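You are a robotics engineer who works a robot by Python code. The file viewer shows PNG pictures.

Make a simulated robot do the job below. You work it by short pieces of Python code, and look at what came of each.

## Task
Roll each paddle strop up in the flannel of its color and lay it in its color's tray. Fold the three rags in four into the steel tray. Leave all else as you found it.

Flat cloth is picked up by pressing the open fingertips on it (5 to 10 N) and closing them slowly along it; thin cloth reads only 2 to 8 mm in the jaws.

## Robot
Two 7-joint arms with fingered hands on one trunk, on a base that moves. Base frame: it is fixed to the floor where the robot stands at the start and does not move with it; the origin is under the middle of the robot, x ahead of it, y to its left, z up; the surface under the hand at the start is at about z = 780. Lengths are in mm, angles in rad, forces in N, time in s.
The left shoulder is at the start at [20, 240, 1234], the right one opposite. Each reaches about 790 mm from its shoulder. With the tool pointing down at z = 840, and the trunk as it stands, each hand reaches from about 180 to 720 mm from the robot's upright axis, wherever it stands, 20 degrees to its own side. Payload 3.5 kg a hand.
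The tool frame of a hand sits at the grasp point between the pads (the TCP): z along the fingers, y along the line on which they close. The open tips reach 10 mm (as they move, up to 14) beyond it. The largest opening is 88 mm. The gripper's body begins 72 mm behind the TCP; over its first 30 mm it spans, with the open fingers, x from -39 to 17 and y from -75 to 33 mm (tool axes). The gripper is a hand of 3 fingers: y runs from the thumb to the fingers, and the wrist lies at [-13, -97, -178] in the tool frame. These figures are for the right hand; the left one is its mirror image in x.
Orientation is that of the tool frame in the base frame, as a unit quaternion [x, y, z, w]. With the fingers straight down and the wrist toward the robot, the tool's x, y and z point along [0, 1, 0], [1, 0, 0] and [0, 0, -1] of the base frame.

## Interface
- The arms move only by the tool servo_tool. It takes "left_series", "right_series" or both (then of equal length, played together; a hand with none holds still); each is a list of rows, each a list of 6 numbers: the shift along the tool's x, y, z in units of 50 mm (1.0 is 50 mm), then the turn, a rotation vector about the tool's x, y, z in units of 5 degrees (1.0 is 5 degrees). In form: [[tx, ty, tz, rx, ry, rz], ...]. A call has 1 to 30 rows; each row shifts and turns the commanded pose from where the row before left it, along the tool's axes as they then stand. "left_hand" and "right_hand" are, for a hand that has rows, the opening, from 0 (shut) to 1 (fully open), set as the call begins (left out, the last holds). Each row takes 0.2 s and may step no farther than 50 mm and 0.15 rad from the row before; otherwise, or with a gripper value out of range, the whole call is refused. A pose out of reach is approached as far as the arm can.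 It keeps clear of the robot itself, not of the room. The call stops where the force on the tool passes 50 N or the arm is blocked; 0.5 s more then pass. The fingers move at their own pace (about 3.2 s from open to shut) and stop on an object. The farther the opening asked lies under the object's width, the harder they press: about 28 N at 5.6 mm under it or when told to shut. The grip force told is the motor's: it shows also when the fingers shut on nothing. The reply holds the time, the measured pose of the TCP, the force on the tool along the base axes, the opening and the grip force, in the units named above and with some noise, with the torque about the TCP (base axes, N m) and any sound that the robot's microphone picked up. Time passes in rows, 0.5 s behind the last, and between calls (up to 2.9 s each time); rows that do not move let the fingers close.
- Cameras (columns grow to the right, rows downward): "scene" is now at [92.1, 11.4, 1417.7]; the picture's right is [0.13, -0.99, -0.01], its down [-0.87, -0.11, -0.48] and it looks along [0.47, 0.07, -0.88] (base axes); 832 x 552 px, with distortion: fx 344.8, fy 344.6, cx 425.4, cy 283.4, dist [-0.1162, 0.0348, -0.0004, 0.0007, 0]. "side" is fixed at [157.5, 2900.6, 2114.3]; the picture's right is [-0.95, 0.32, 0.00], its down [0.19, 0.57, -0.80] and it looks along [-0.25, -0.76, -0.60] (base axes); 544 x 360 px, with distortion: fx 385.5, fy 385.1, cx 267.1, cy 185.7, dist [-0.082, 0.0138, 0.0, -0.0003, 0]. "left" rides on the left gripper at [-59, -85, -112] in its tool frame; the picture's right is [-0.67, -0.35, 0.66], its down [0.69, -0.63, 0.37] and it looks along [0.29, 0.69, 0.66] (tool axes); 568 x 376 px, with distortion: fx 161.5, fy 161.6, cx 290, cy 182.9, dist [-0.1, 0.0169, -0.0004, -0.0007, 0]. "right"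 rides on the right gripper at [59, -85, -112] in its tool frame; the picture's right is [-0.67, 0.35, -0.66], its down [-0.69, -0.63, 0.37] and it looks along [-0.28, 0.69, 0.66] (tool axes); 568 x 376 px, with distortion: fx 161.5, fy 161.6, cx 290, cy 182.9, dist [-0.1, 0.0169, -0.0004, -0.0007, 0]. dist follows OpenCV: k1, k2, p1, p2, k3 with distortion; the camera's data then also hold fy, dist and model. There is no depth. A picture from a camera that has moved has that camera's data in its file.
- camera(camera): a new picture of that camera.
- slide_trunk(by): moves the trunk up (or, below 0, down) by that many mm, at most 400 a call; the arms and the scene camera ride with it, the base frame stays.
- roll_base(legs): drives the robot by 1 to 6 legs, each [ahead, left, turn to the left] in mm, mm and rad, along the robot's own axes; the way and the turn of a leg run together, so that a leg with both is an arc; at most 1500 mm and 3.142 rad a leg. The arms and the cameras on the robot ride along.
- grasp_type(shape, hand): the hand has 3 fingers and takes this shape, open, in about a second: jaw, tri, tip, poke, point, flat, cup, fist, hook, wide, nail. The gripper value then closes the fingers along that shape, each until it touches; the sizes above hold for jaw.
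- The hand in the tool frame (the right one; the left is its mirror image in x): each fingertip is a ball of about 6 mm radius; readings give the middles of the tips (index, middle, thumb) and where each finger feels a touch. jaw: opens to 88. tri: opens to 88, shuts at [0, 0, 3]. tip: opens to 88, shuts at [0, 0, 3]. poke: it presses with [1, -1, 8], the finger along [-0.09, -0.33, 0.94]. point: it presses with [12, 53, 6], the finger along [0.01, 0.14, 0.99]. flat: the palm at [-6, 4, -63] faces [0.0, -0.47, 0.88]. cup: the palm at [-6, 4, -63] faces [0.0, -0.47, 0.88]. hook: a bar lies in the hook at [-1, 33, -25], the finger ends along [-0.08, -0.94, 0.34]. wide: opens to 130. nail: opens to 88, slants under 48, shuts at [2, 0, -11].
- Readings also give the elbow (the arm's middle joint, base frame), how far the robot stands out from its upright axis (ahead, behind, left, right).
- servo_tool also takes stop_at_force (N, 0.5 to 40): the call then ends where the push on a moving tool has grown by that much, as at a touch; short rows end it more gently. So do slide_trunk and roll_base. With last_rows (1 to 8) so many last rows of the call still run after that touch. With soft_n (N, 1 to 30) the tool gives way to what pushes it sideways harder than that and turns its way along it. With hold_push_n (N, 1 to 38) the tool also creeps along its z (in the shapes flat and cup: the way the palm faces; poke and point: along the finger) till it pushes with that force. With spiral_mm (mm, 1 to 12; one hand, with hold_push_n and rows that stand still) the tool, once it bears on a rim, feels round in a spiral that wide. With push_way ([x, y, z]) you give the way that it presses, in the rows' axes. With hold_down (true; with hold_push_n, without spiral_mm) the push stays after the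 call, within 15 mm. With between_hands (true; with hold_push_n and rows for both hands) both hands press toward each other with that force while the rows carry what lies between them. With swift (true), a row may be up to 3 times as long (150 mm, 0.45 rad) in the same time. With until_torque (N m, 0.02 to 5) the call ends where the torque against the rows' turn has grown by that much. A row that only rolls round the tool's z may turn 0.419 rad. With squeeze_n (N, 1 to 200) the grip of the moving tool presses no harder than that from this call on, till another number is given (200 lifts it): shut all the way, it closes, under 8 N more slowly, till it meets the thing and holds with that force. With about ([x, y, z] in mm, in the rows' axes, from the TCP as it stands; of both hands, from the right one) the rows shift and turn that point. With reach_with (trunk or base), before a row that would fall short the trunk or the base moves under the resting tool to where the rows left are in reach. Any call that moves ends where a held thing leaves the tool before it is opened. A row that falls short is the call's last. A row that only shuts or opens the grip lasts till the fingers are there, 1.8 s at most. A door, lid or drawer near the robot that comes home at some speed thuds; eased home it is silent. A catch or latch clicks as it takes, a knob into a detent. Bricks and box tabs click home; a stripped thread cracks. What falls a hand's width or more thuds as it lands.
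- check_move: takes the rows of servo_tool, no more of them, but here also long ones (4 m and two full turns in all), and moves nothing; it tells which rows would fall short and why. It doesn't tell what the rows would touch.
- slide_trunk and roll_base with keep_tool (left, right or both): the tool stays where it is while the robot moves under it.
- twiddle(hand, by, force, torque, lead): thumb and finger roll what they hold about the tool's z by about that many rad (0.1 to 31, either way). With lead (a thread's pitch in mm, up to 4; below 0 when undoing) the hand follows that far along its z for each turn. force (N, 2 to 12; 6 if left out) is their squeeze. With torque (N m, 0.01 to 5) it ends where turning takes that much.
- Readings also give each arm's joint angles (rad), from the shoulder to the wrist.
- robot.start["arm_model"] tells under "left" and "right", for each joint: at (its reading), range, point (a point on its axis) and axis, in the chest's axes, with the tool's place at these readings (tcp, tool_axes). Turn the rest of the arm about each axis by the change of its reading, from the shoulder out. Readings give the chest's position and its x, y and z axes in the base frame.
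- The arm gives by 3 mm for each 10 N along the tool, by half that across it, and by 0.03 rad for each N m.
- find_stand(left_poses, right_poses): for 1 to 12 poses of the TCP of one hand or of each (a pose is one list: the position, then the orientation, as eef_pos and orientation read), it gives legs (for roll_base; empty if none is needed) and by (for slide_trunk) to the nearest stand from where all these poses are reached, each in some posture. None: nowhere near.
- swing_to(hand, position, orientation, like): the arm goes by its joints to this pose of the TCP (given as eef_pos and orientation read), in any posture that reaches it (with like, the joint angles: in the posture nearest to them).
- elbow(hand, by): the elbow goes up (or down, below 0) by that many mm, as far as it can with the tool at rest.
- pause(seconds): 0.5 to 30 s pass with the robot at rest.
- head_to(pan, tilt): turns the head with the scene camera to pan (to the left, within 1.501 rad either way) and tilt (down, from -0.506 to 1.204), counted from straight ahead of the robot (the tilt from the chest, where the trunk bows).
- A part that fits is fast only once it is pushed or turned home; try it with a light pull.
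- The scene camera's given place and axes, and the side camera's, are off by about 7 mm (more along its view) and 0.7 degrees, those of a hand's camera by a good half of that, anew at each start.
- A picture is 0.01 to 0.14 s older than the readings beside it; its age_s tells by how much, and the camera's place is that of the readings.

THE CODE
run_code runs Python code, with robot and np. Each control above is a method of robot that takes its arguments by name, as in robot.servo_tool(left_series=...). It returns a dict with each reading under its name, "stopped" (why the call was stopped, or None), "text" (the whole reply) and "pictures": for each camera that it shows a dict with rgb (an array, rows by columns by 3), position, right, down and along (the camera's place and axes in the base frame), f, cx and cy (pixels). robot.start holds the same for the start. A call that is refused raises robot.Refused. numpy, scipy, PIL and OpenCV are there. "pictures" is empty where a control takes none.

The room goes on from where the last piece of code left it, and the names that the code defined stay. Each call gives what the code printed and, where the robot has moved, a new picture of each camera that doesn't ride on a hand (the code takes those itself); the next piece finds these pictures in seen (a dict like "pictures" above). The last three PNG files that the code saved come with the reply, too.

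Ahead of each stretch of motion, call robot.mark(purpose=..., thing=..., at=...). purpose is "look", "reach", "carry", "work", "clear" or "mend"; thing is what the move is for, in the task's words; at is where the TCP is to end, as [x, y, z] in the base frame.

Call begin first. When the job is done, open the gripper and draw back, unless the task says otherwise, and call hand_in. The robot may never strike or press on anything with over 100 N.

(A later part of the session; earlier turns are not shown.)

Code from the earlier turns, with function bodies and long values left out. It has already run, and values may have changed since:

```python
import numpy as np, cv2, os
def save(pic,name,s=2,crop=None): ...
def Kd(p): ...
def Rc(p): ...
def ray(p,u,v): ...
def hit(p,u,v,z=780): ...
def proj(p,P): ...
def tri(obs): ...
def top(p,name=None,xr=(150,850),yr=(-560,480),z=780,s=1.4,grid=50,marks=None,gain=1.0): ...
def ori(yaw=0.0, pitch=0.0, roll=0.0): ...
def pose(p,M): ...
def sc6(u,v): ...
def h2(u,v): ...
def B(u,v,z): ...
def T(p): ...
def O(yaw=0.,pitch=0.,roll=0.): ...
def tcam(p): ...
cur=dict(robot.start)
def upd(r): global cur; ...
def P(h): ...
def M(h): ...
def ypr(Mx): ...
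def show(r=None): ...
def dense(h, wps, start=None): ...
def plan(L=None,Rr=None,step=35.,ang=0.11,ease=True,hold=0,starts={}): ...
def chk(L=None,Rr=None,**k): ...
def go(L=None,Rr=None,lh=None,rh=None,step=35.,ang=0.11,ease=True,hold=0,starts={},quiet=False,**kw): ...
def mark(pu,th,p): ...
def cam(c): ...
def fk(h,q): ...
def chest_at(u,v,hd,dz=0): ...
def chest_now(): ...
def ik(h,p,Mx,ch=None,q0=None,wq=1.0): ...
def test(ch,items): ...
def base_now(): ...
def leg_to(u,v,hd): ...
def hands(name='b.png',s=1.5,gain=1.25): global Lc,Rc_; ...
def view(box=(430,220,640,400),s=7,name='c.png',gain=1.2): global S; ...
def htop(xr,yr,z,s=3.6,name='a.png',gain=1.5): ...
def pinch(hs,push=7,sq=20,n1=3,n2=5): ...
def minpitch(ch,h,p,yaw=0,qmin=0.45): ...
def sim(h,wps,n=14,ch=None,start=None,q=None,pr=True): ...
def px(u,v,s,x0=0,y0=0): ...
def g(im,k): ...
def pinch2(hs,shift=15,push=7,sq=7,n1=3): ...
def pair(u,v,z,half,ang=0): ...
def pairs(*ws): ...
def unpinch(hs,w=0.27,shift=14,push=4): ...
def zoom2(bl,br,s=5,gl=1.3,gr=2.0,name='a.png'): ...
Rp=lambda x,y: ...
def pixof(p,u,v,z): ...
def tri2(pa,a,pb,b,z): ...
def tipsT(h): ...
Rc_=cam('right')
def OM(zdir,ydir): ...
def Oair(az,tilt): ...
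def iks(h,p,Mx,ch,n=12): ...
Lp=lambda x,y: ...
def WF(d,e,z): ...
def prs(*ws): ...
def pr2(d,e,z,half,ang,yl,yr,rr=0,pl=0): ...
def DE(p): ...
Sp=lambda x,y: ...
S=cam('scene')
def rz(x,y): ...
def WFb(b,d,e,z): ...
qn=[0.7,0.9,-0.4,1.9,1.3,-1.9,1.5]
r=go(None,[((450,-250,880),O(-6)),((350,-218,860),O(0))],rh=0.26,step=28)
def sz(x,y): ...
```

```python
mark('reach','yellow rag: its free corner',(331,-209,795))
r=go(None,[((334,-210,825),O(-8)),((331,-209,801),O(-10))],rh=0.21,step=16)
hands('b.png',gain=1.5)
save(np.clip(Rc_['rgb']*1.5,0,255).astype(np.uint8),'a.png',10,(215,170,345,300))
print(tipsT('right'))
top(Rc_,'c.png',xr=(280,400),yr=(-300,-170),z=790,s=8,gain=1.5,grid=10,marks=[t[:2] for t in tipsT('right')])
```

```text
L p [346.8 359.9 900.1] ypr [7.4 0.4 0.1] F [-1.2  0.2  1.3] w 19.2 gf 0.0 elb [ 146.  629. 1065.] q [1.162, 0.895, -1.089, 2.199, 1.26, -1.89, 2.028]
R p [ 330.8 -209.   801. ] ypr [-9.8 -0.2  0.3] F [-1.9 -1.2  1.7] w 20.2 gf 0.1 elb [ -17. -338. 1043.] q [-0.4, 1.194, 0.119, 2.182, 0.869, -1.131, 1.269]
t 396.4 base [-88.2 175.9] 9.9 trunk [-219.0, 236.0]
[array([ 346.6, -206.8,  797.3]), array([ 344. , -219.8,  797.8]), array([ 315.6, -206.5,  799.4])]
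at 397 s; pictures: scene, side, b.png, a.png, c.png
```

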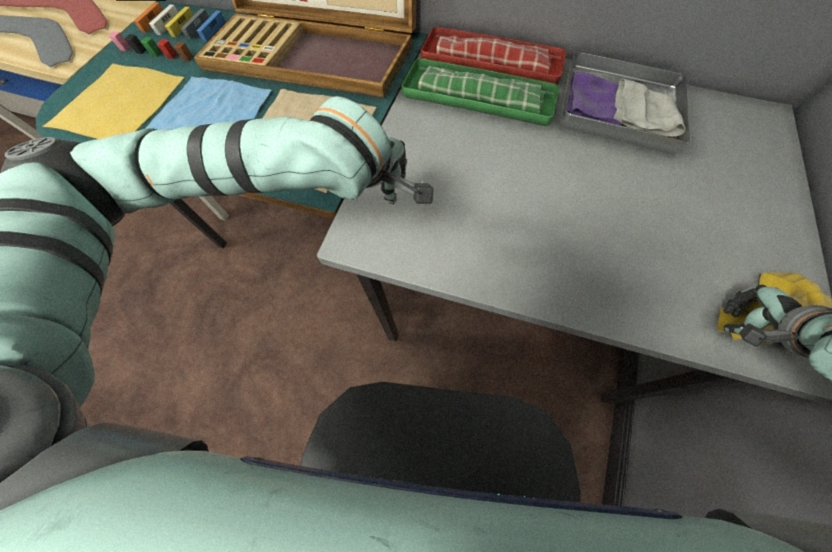

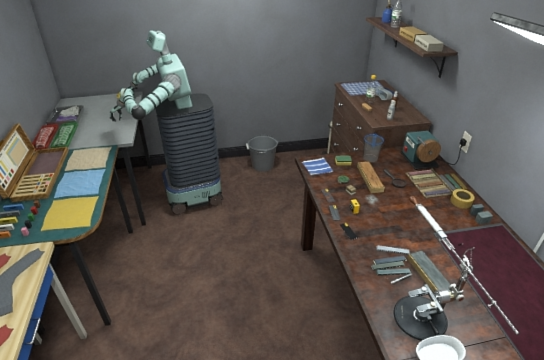

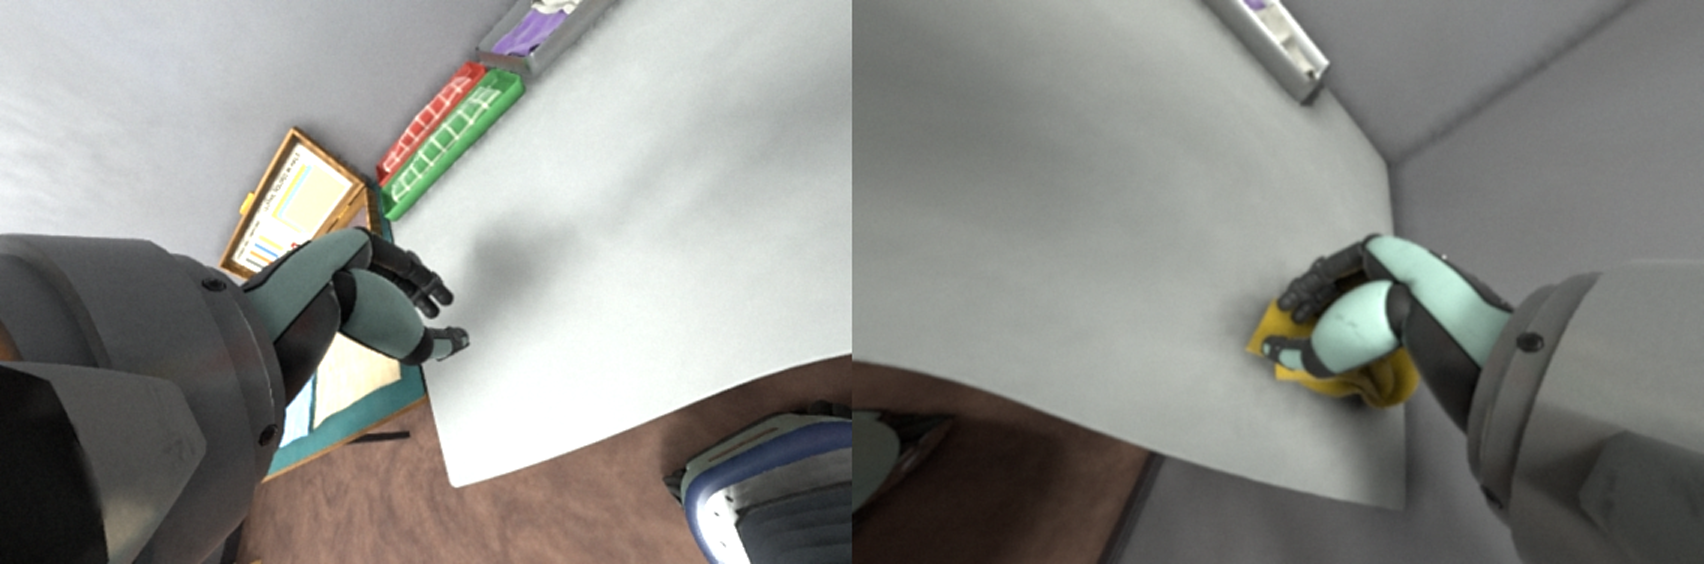

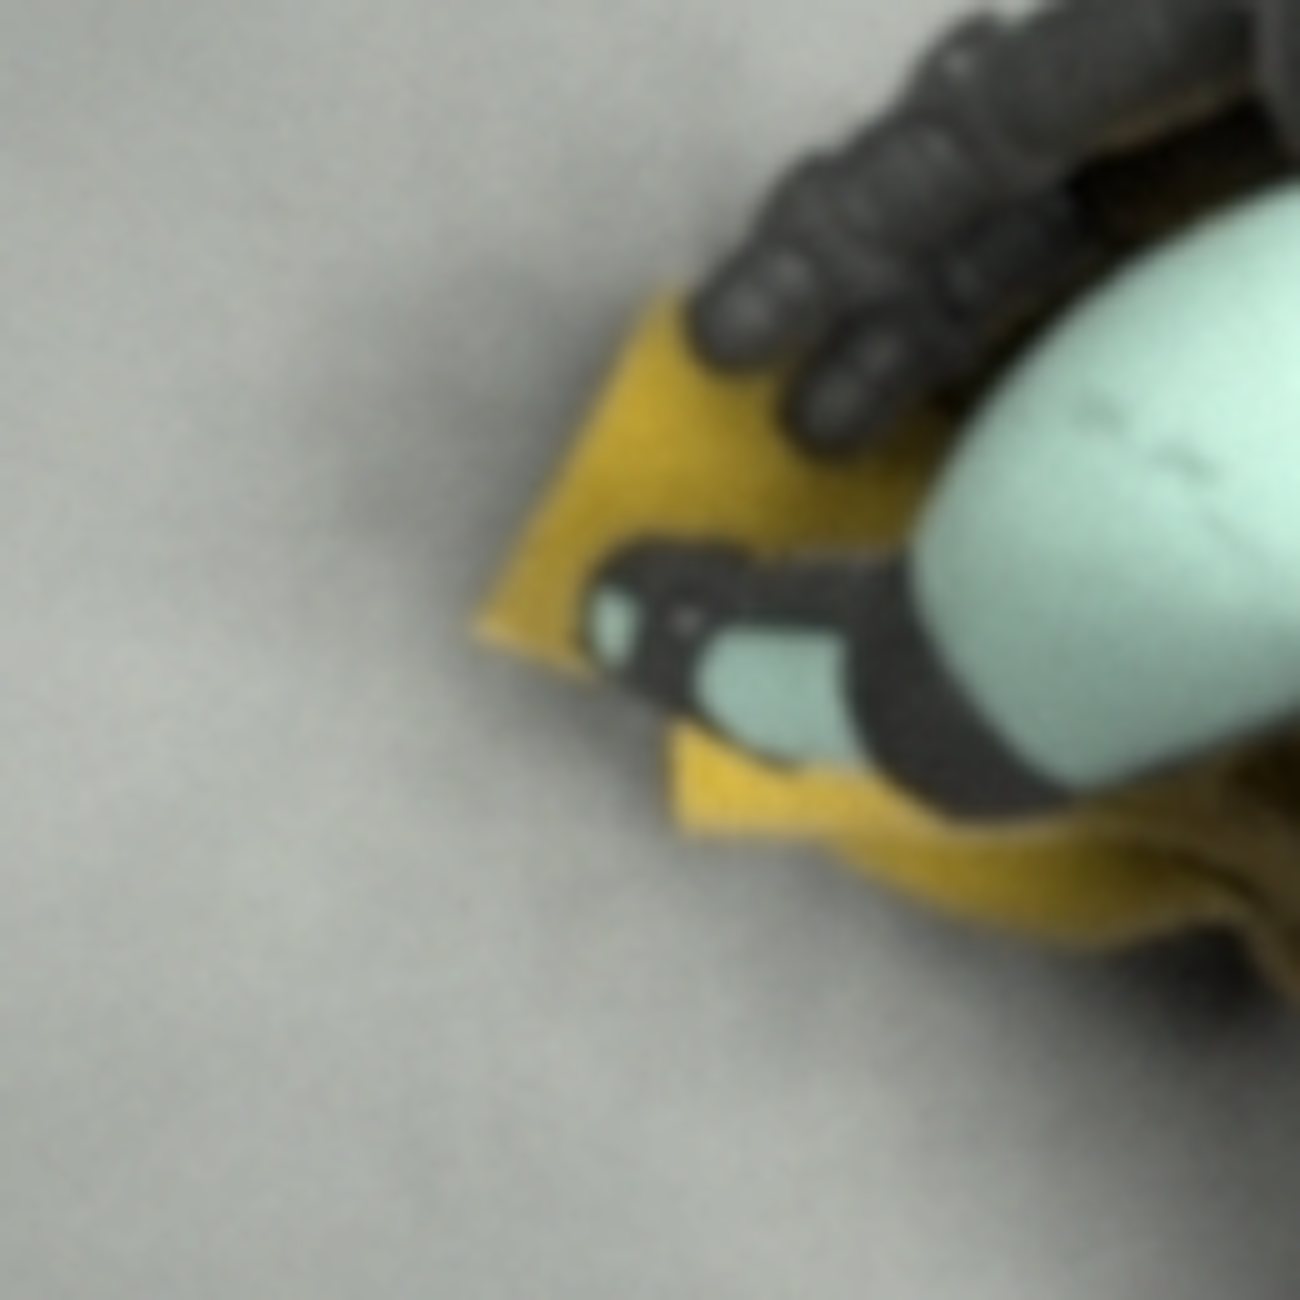

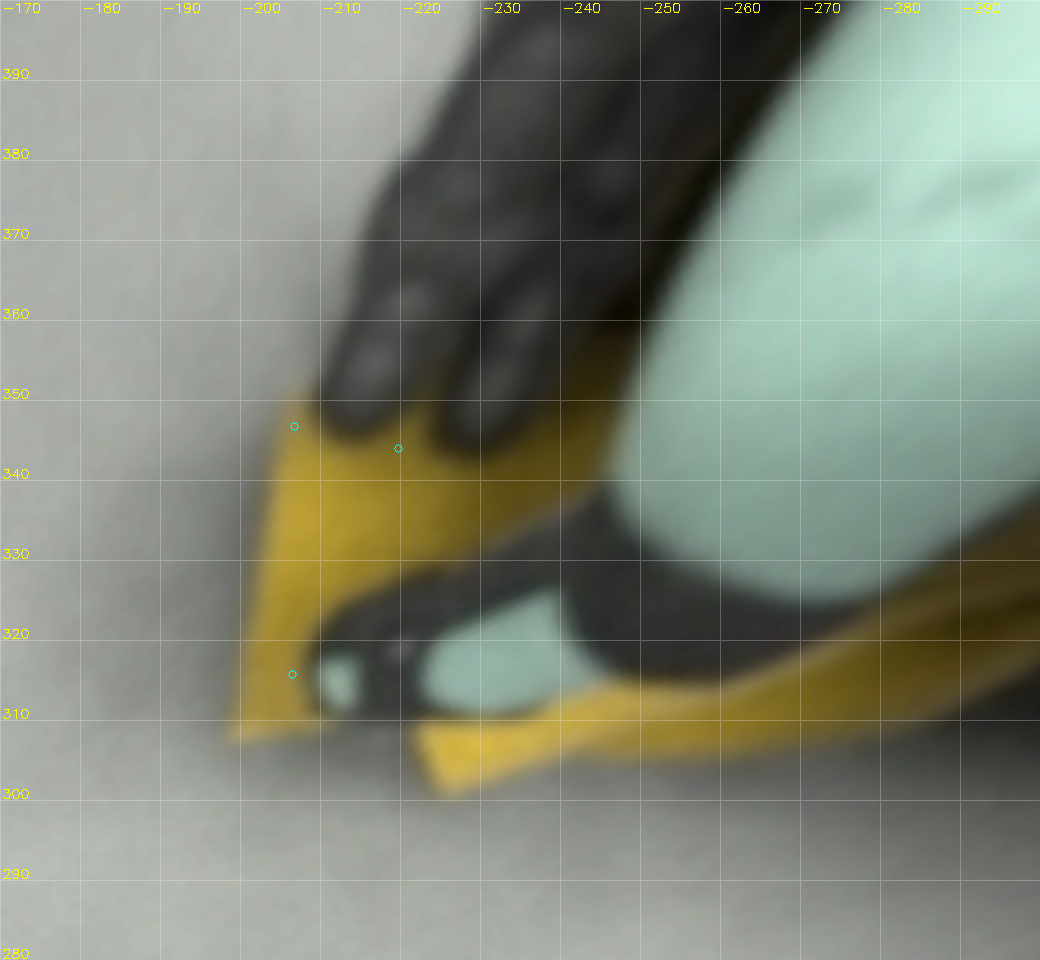

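```python
r=go(None,[((329.5,-209,793),O(-10))],step=5,quiet=True)
mark('work','yellow rag: pinch the corner',(338,-210,792))
q=pinch2(['right'],shift=9,push=7,sq=7.5)
mark('work','yellow rag: lift by the corner',(345,-195,850))
r=go(None,[((338,-209,812),O(-10)),((345,-195,850),O(-8))],step=10)
hands('b.png',gain=1.5)
view((640,230,832,380),7,'c.png',gain=1.5)
```

```text
pressed [(array([ 329.3, -209.2,  791.7]), 4.4, 19.5)] None
shut [(array([ 338.1, -209.5,  790.2]), 5.0, 0.0, 7.8, [[5.6, 2.1, 3.0], [-9.1, -2.4, 1.8], [-1.2, -3.3, 1.6]])] None
L p [346.8 359.9 900.1] ypr [7.4 0.4 0.1] F [-1.1  0.8  1. ] w 19.2 gf 0.1 elb [ 146.  629. 1065.] q [1.162, 0.895, -1.089, 2.201, 1.26, -1.89, 2.03]
R p [ 345.  -196.3  847.8] ypr [-8.2 -0.1  0.1] F [-2.2 -3.2 -1.7] w 0.0 gf 3.3 elb [   5. -346. 1071.] q [-0.377, 1.3, 0.204, 2.241, 1.028, -1.218, 1.311]
t 402.7 base [-88.2 175.9] 9.9 trunk [-219.0, 236.0]
at 403 s; pictures: scene, side, b.png, c.png
```

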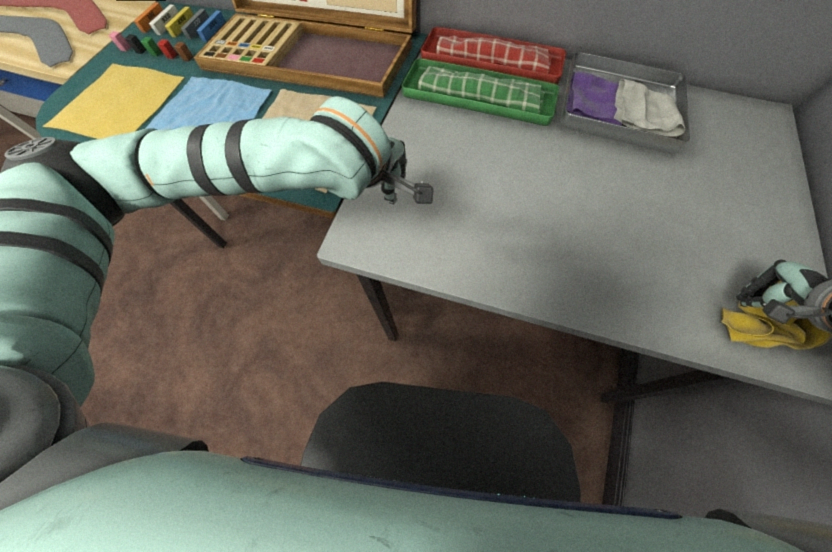

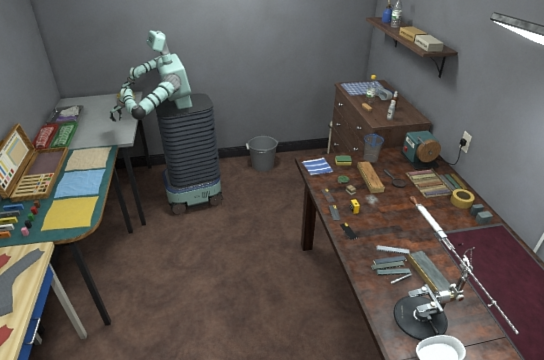

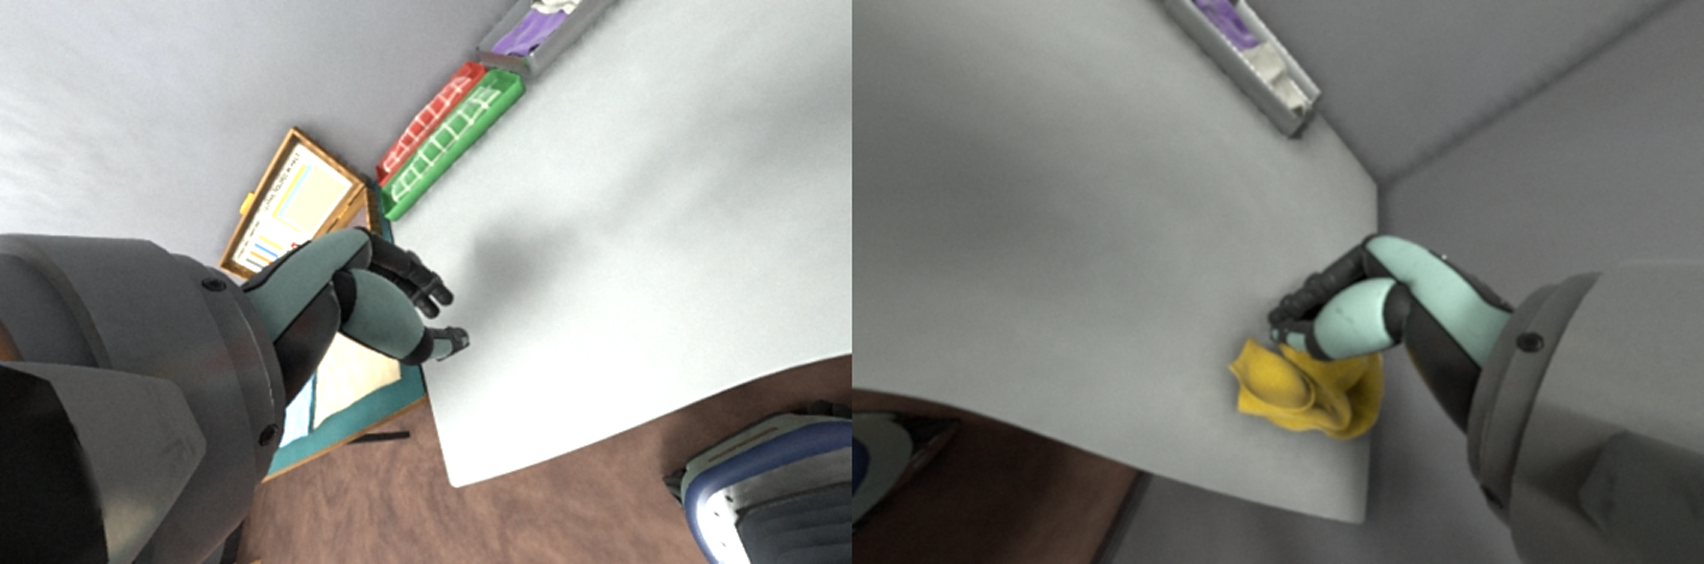

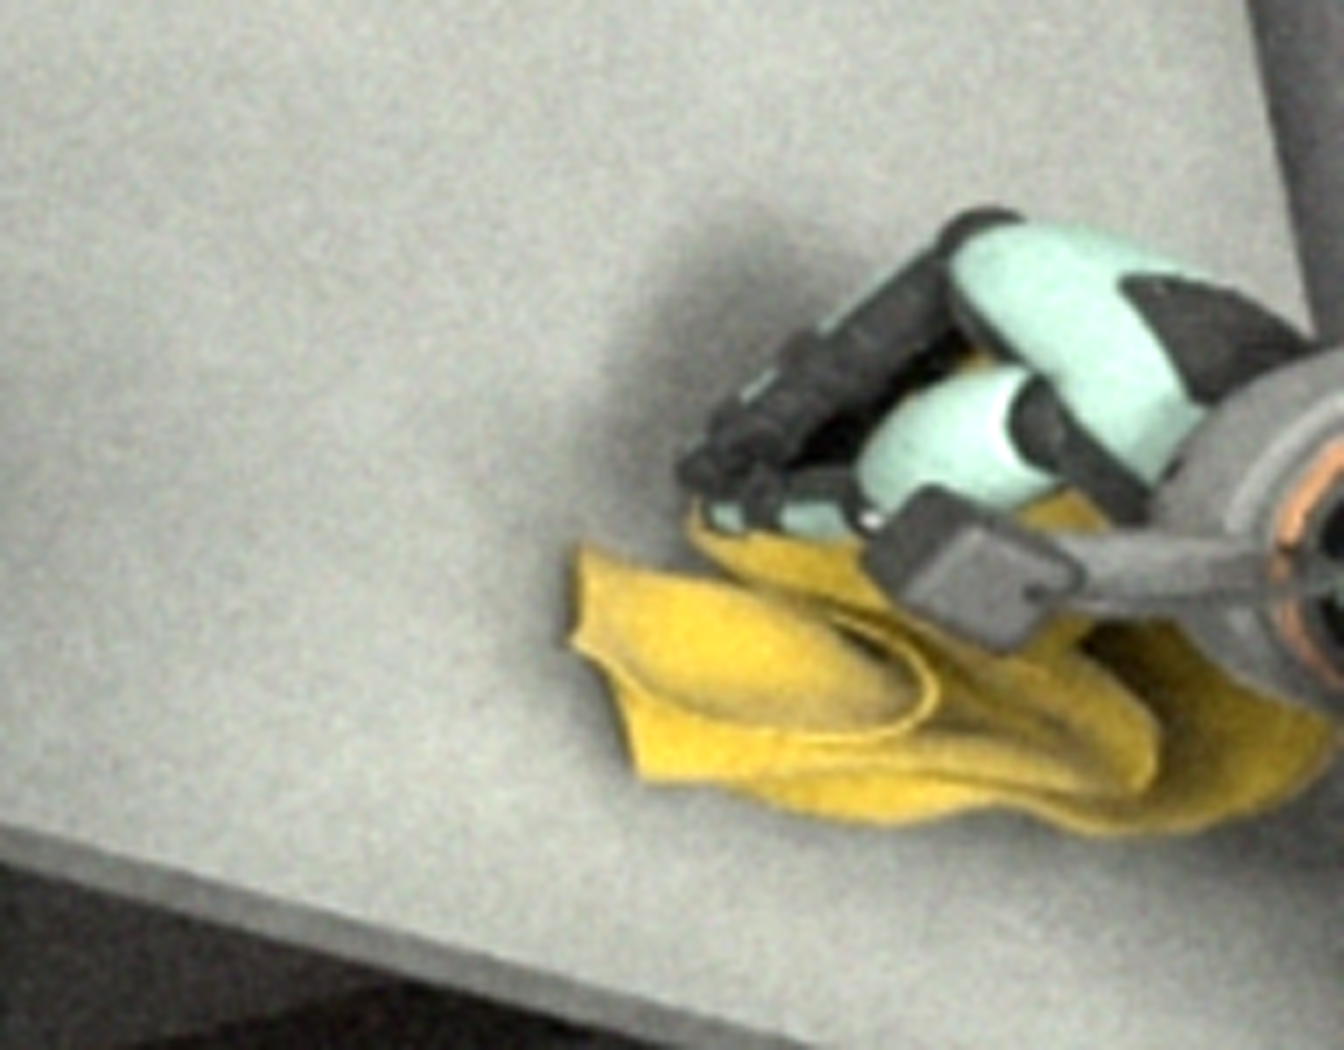

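```python
save(np.clip(Rc_['rgb']*1.7,0,255).astype(np.uint8),'a.png',11,(240,205,365,305))
top(Rc_,'b.png',xr=(270,420),yr=(-350,-170),z=792,s=7,gain=1.7,grid=10)
print(hit(Rc_,(1228-852)/1.5,366/1.5,785),hit(Rc_,(1228-852)/1.5,366/1.5,800),hit(S,640+570/7,230+642/7,785),hit(S,640+570/7,230+642/7,800))
```

```text
[ 324.6 -204.5  785. ] [ 319.9 -197.8  800. ] [ 335.8 -212.4  785. ] [ 327.5 -200.5  800. ]
at 403 s; pictures: a.png, b.png
```

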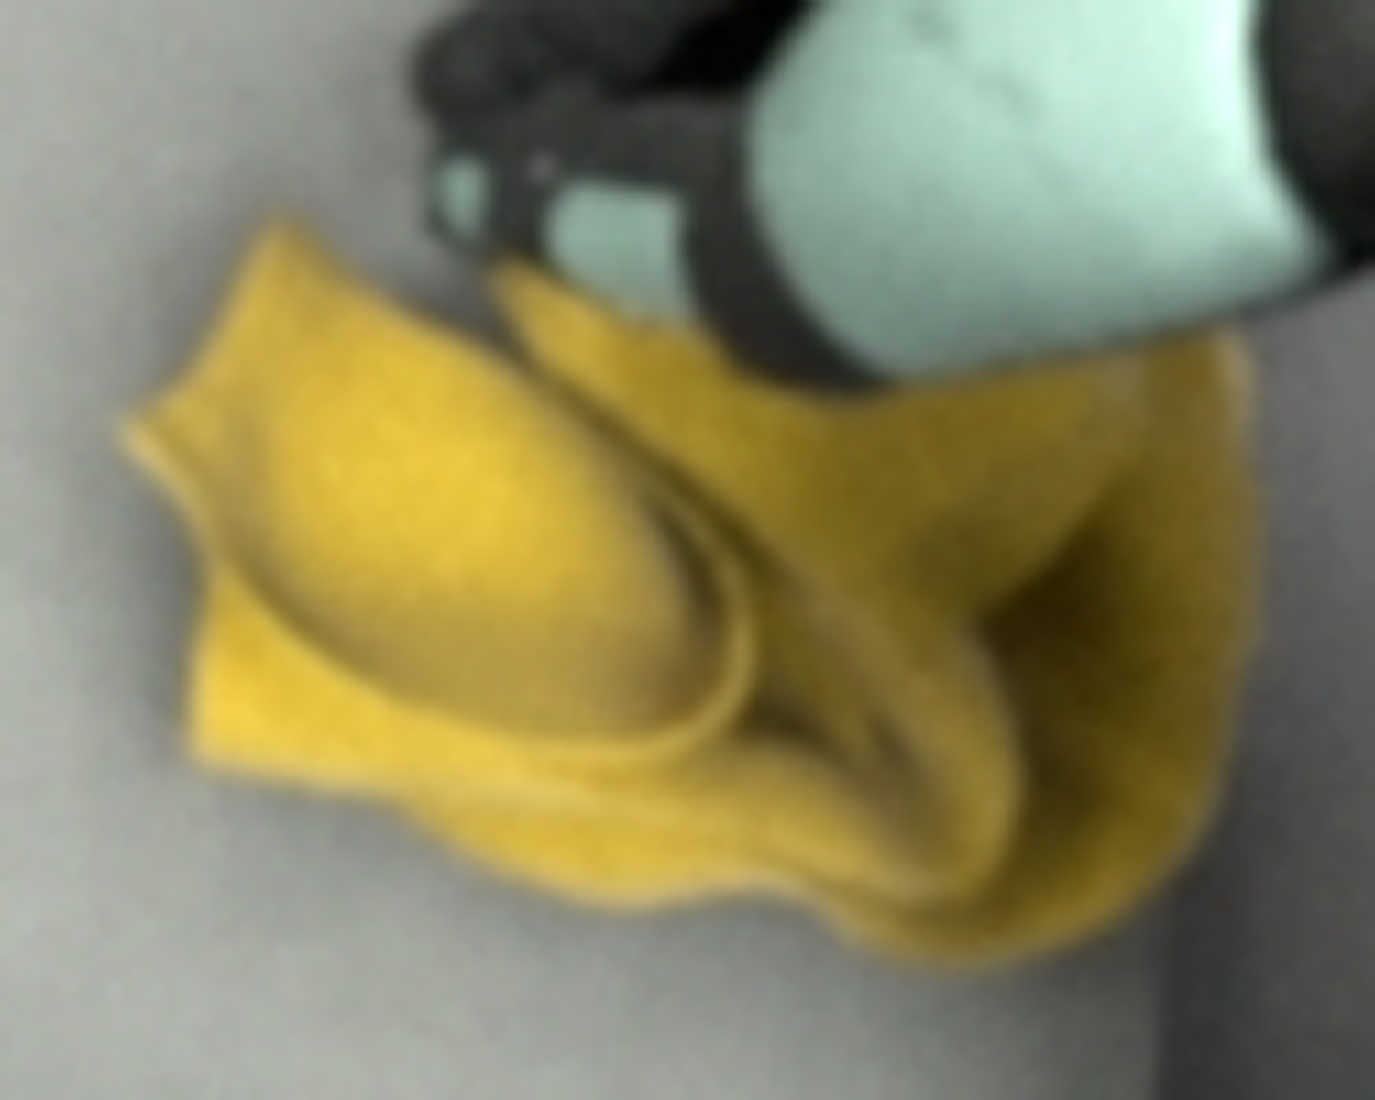

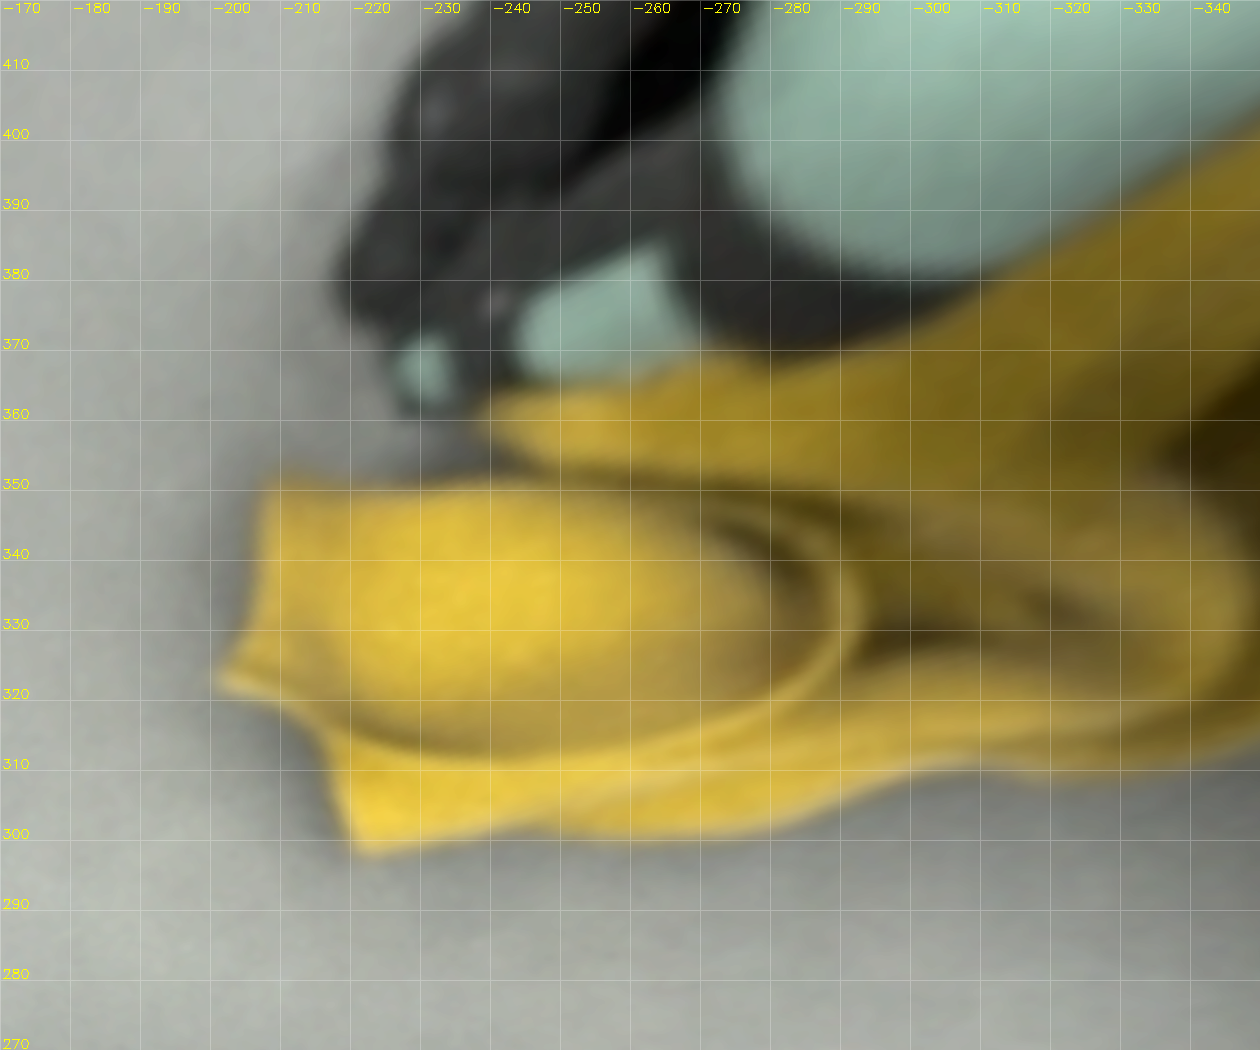

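```python
mark('mend','yellow rag: grip the raised corner anew',(319.5,-201.5,795))
r=go(None,[((325,-200,838),O(-35)),((319.5,-201.5,815),O(-45)),((319.5,-201.5,796),O(-45))],rh=0.34,step=8,ang=0.1)
hands('b.png',gain=1.5)
save(np.clip(Rc_['rgb']*1.7,0,255).astype(np.uint8),'a.png',10,(215,170,345,300))
print(tipsT('right'))
view((690,270,790,360),12,'c.png',gain=1.5)
```

```text
L p [346.8 360.  900.1] ypr [7.4 0.4 0.1] F [-1.   0.8  1. ] w 19.2 gf 0.1 elb [ 146.  629. 1065.] q [1.162, 0.895, -1.089, 2.201, 1.26, -1.892, 2.03]
R p [ 319.4 -201.7  796.7] ypr [-44.7  -0.   -0.1] F [-1.8 -1.   2.5] w 28.8 gf 0.1 elb [  16. -321. 1001.] q [-0.182, 1.103, -0.079, 2.262, 0.909, -1.854, 2.15]
t 405.7 base [-88.2 175.9] 9.9 trunk [-219.0, 236.0]
[array([ 338.8, -212.4,  793.4]), array([ 326.9, -223.7,  792.8]), array([ 304.4, -186. ,  793.4])]
at 406 s; pictures: scene, side, b.png, a.png, c.png
```

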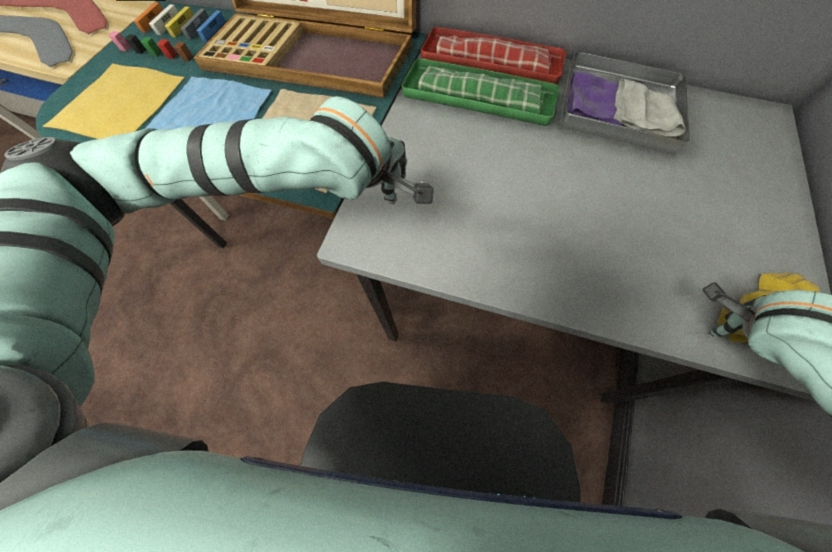

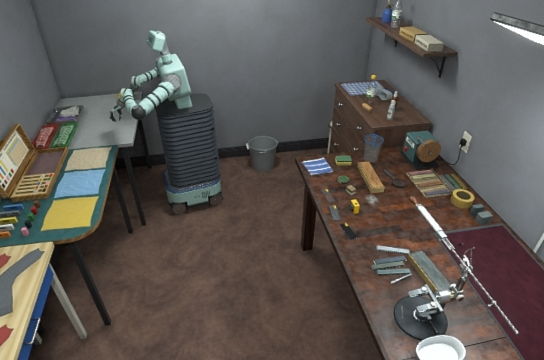

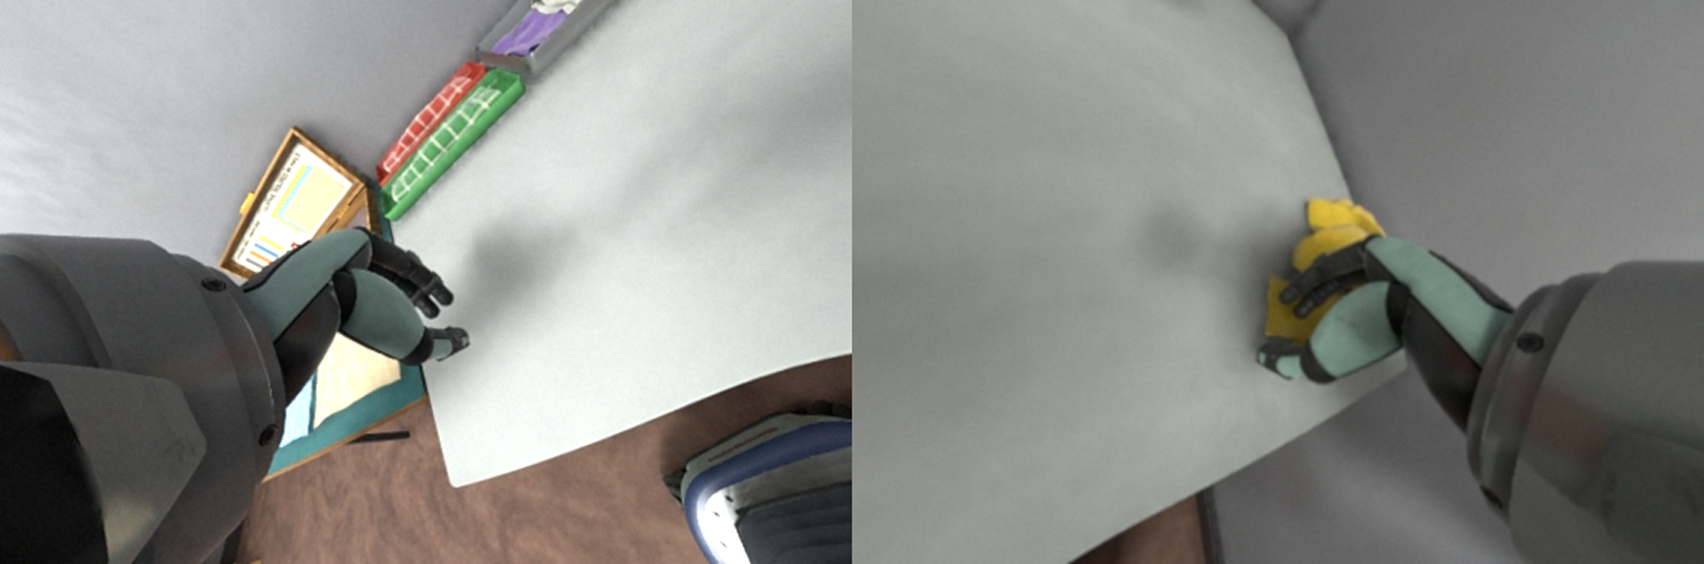

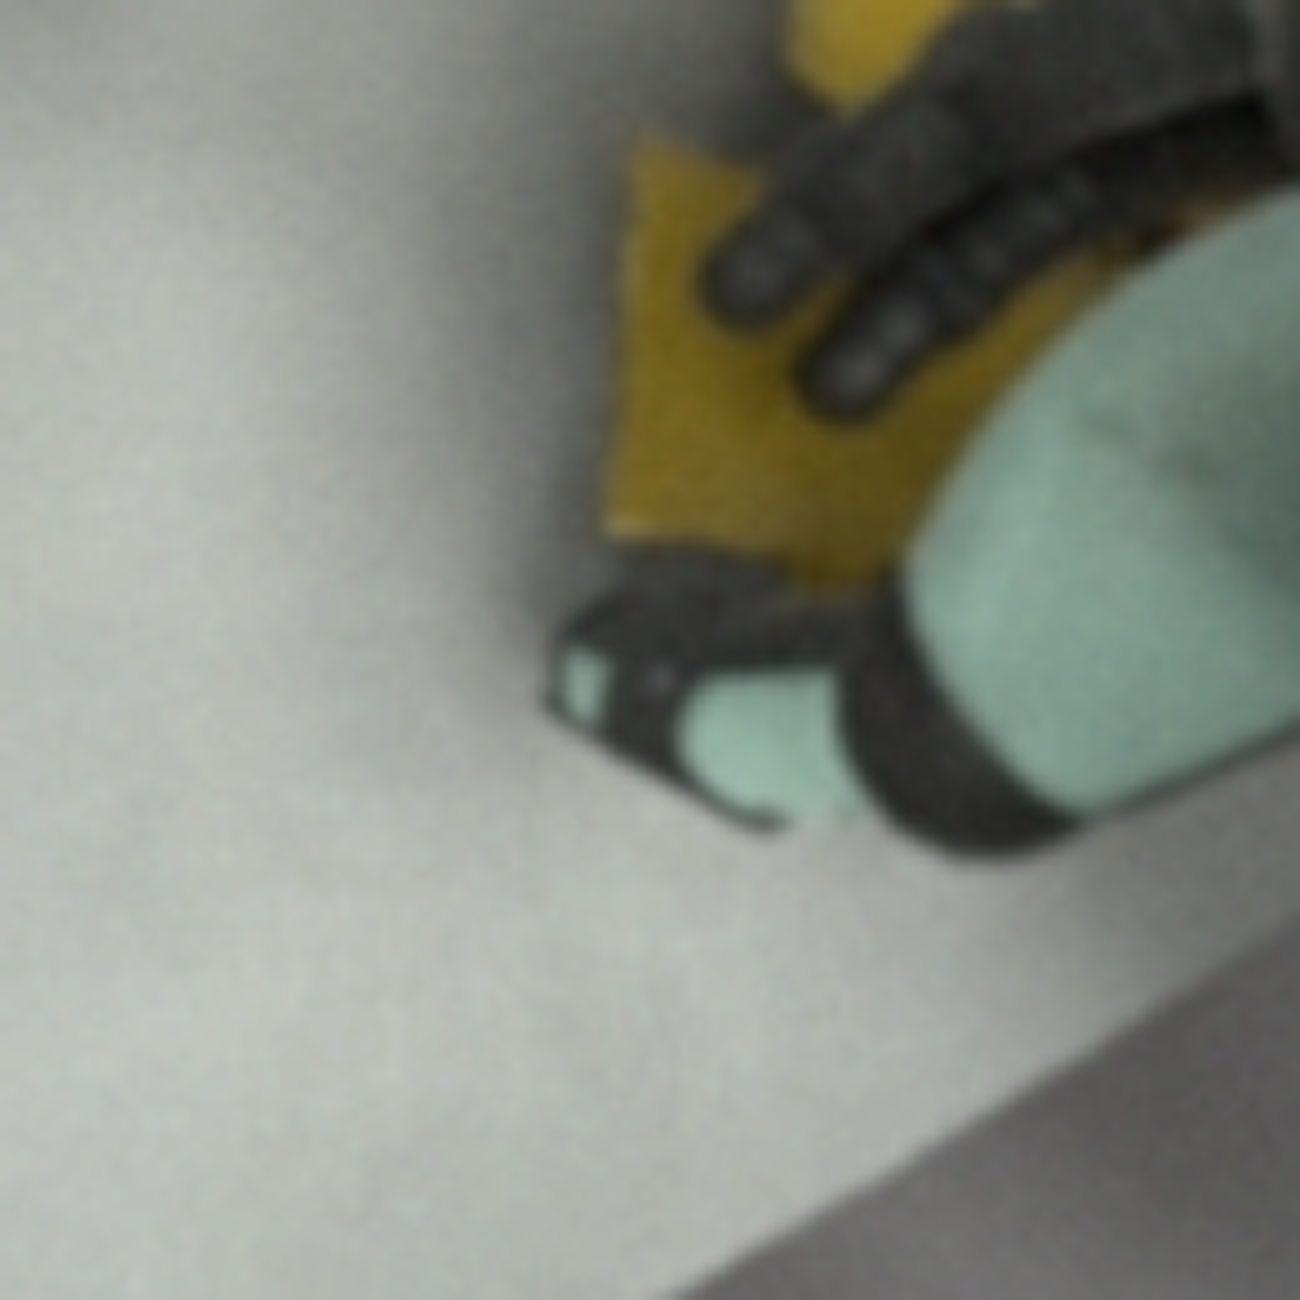

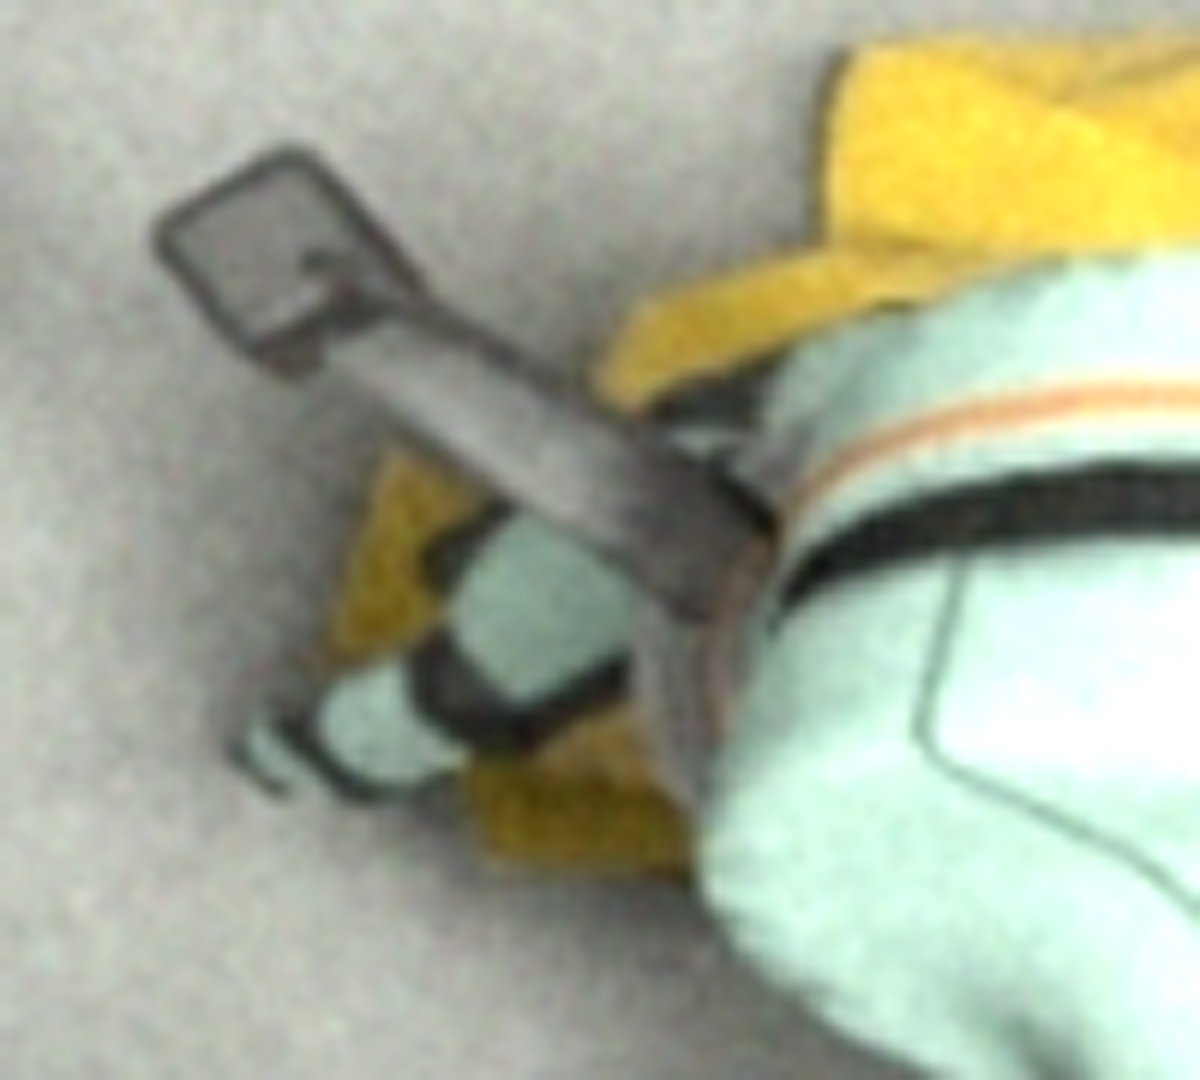

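```python
print([hit(Rc_,276,223,z) for z in (785,792,800)])
r=go(None,[((319.5,-201.5,792.5),O(-45))],step=4,quiet=True)
q=pinch2(['right'],shift=13,push=6,sq=8,n1=2)
hands('b.png',gain=1.5)
save(np.clip(Rc_['rgb']*1.7,0,255).astype(np.uint8),'a.png',10,(215,170,345,300))
```

```text
[array([ 312.5, -198.3,  785. ]), array([ 311.8, -192.7,  792. ]), array([ 311.1, -186.4,  800. ])]
pressed [(array([ 319.7, -201.1,  791.5]), 5.3, 29.8)] None
shut [(array([ 329.6, -210.2,  791.2]), 5.1, 0.0, 7.7, [[4.6, -1.1, 1.8], [-9.2, 2.5, 2.3], [-0.1, -10.2, 3.6]])] None
at 410 s; pictures: scene, side, b.png, a.png
```

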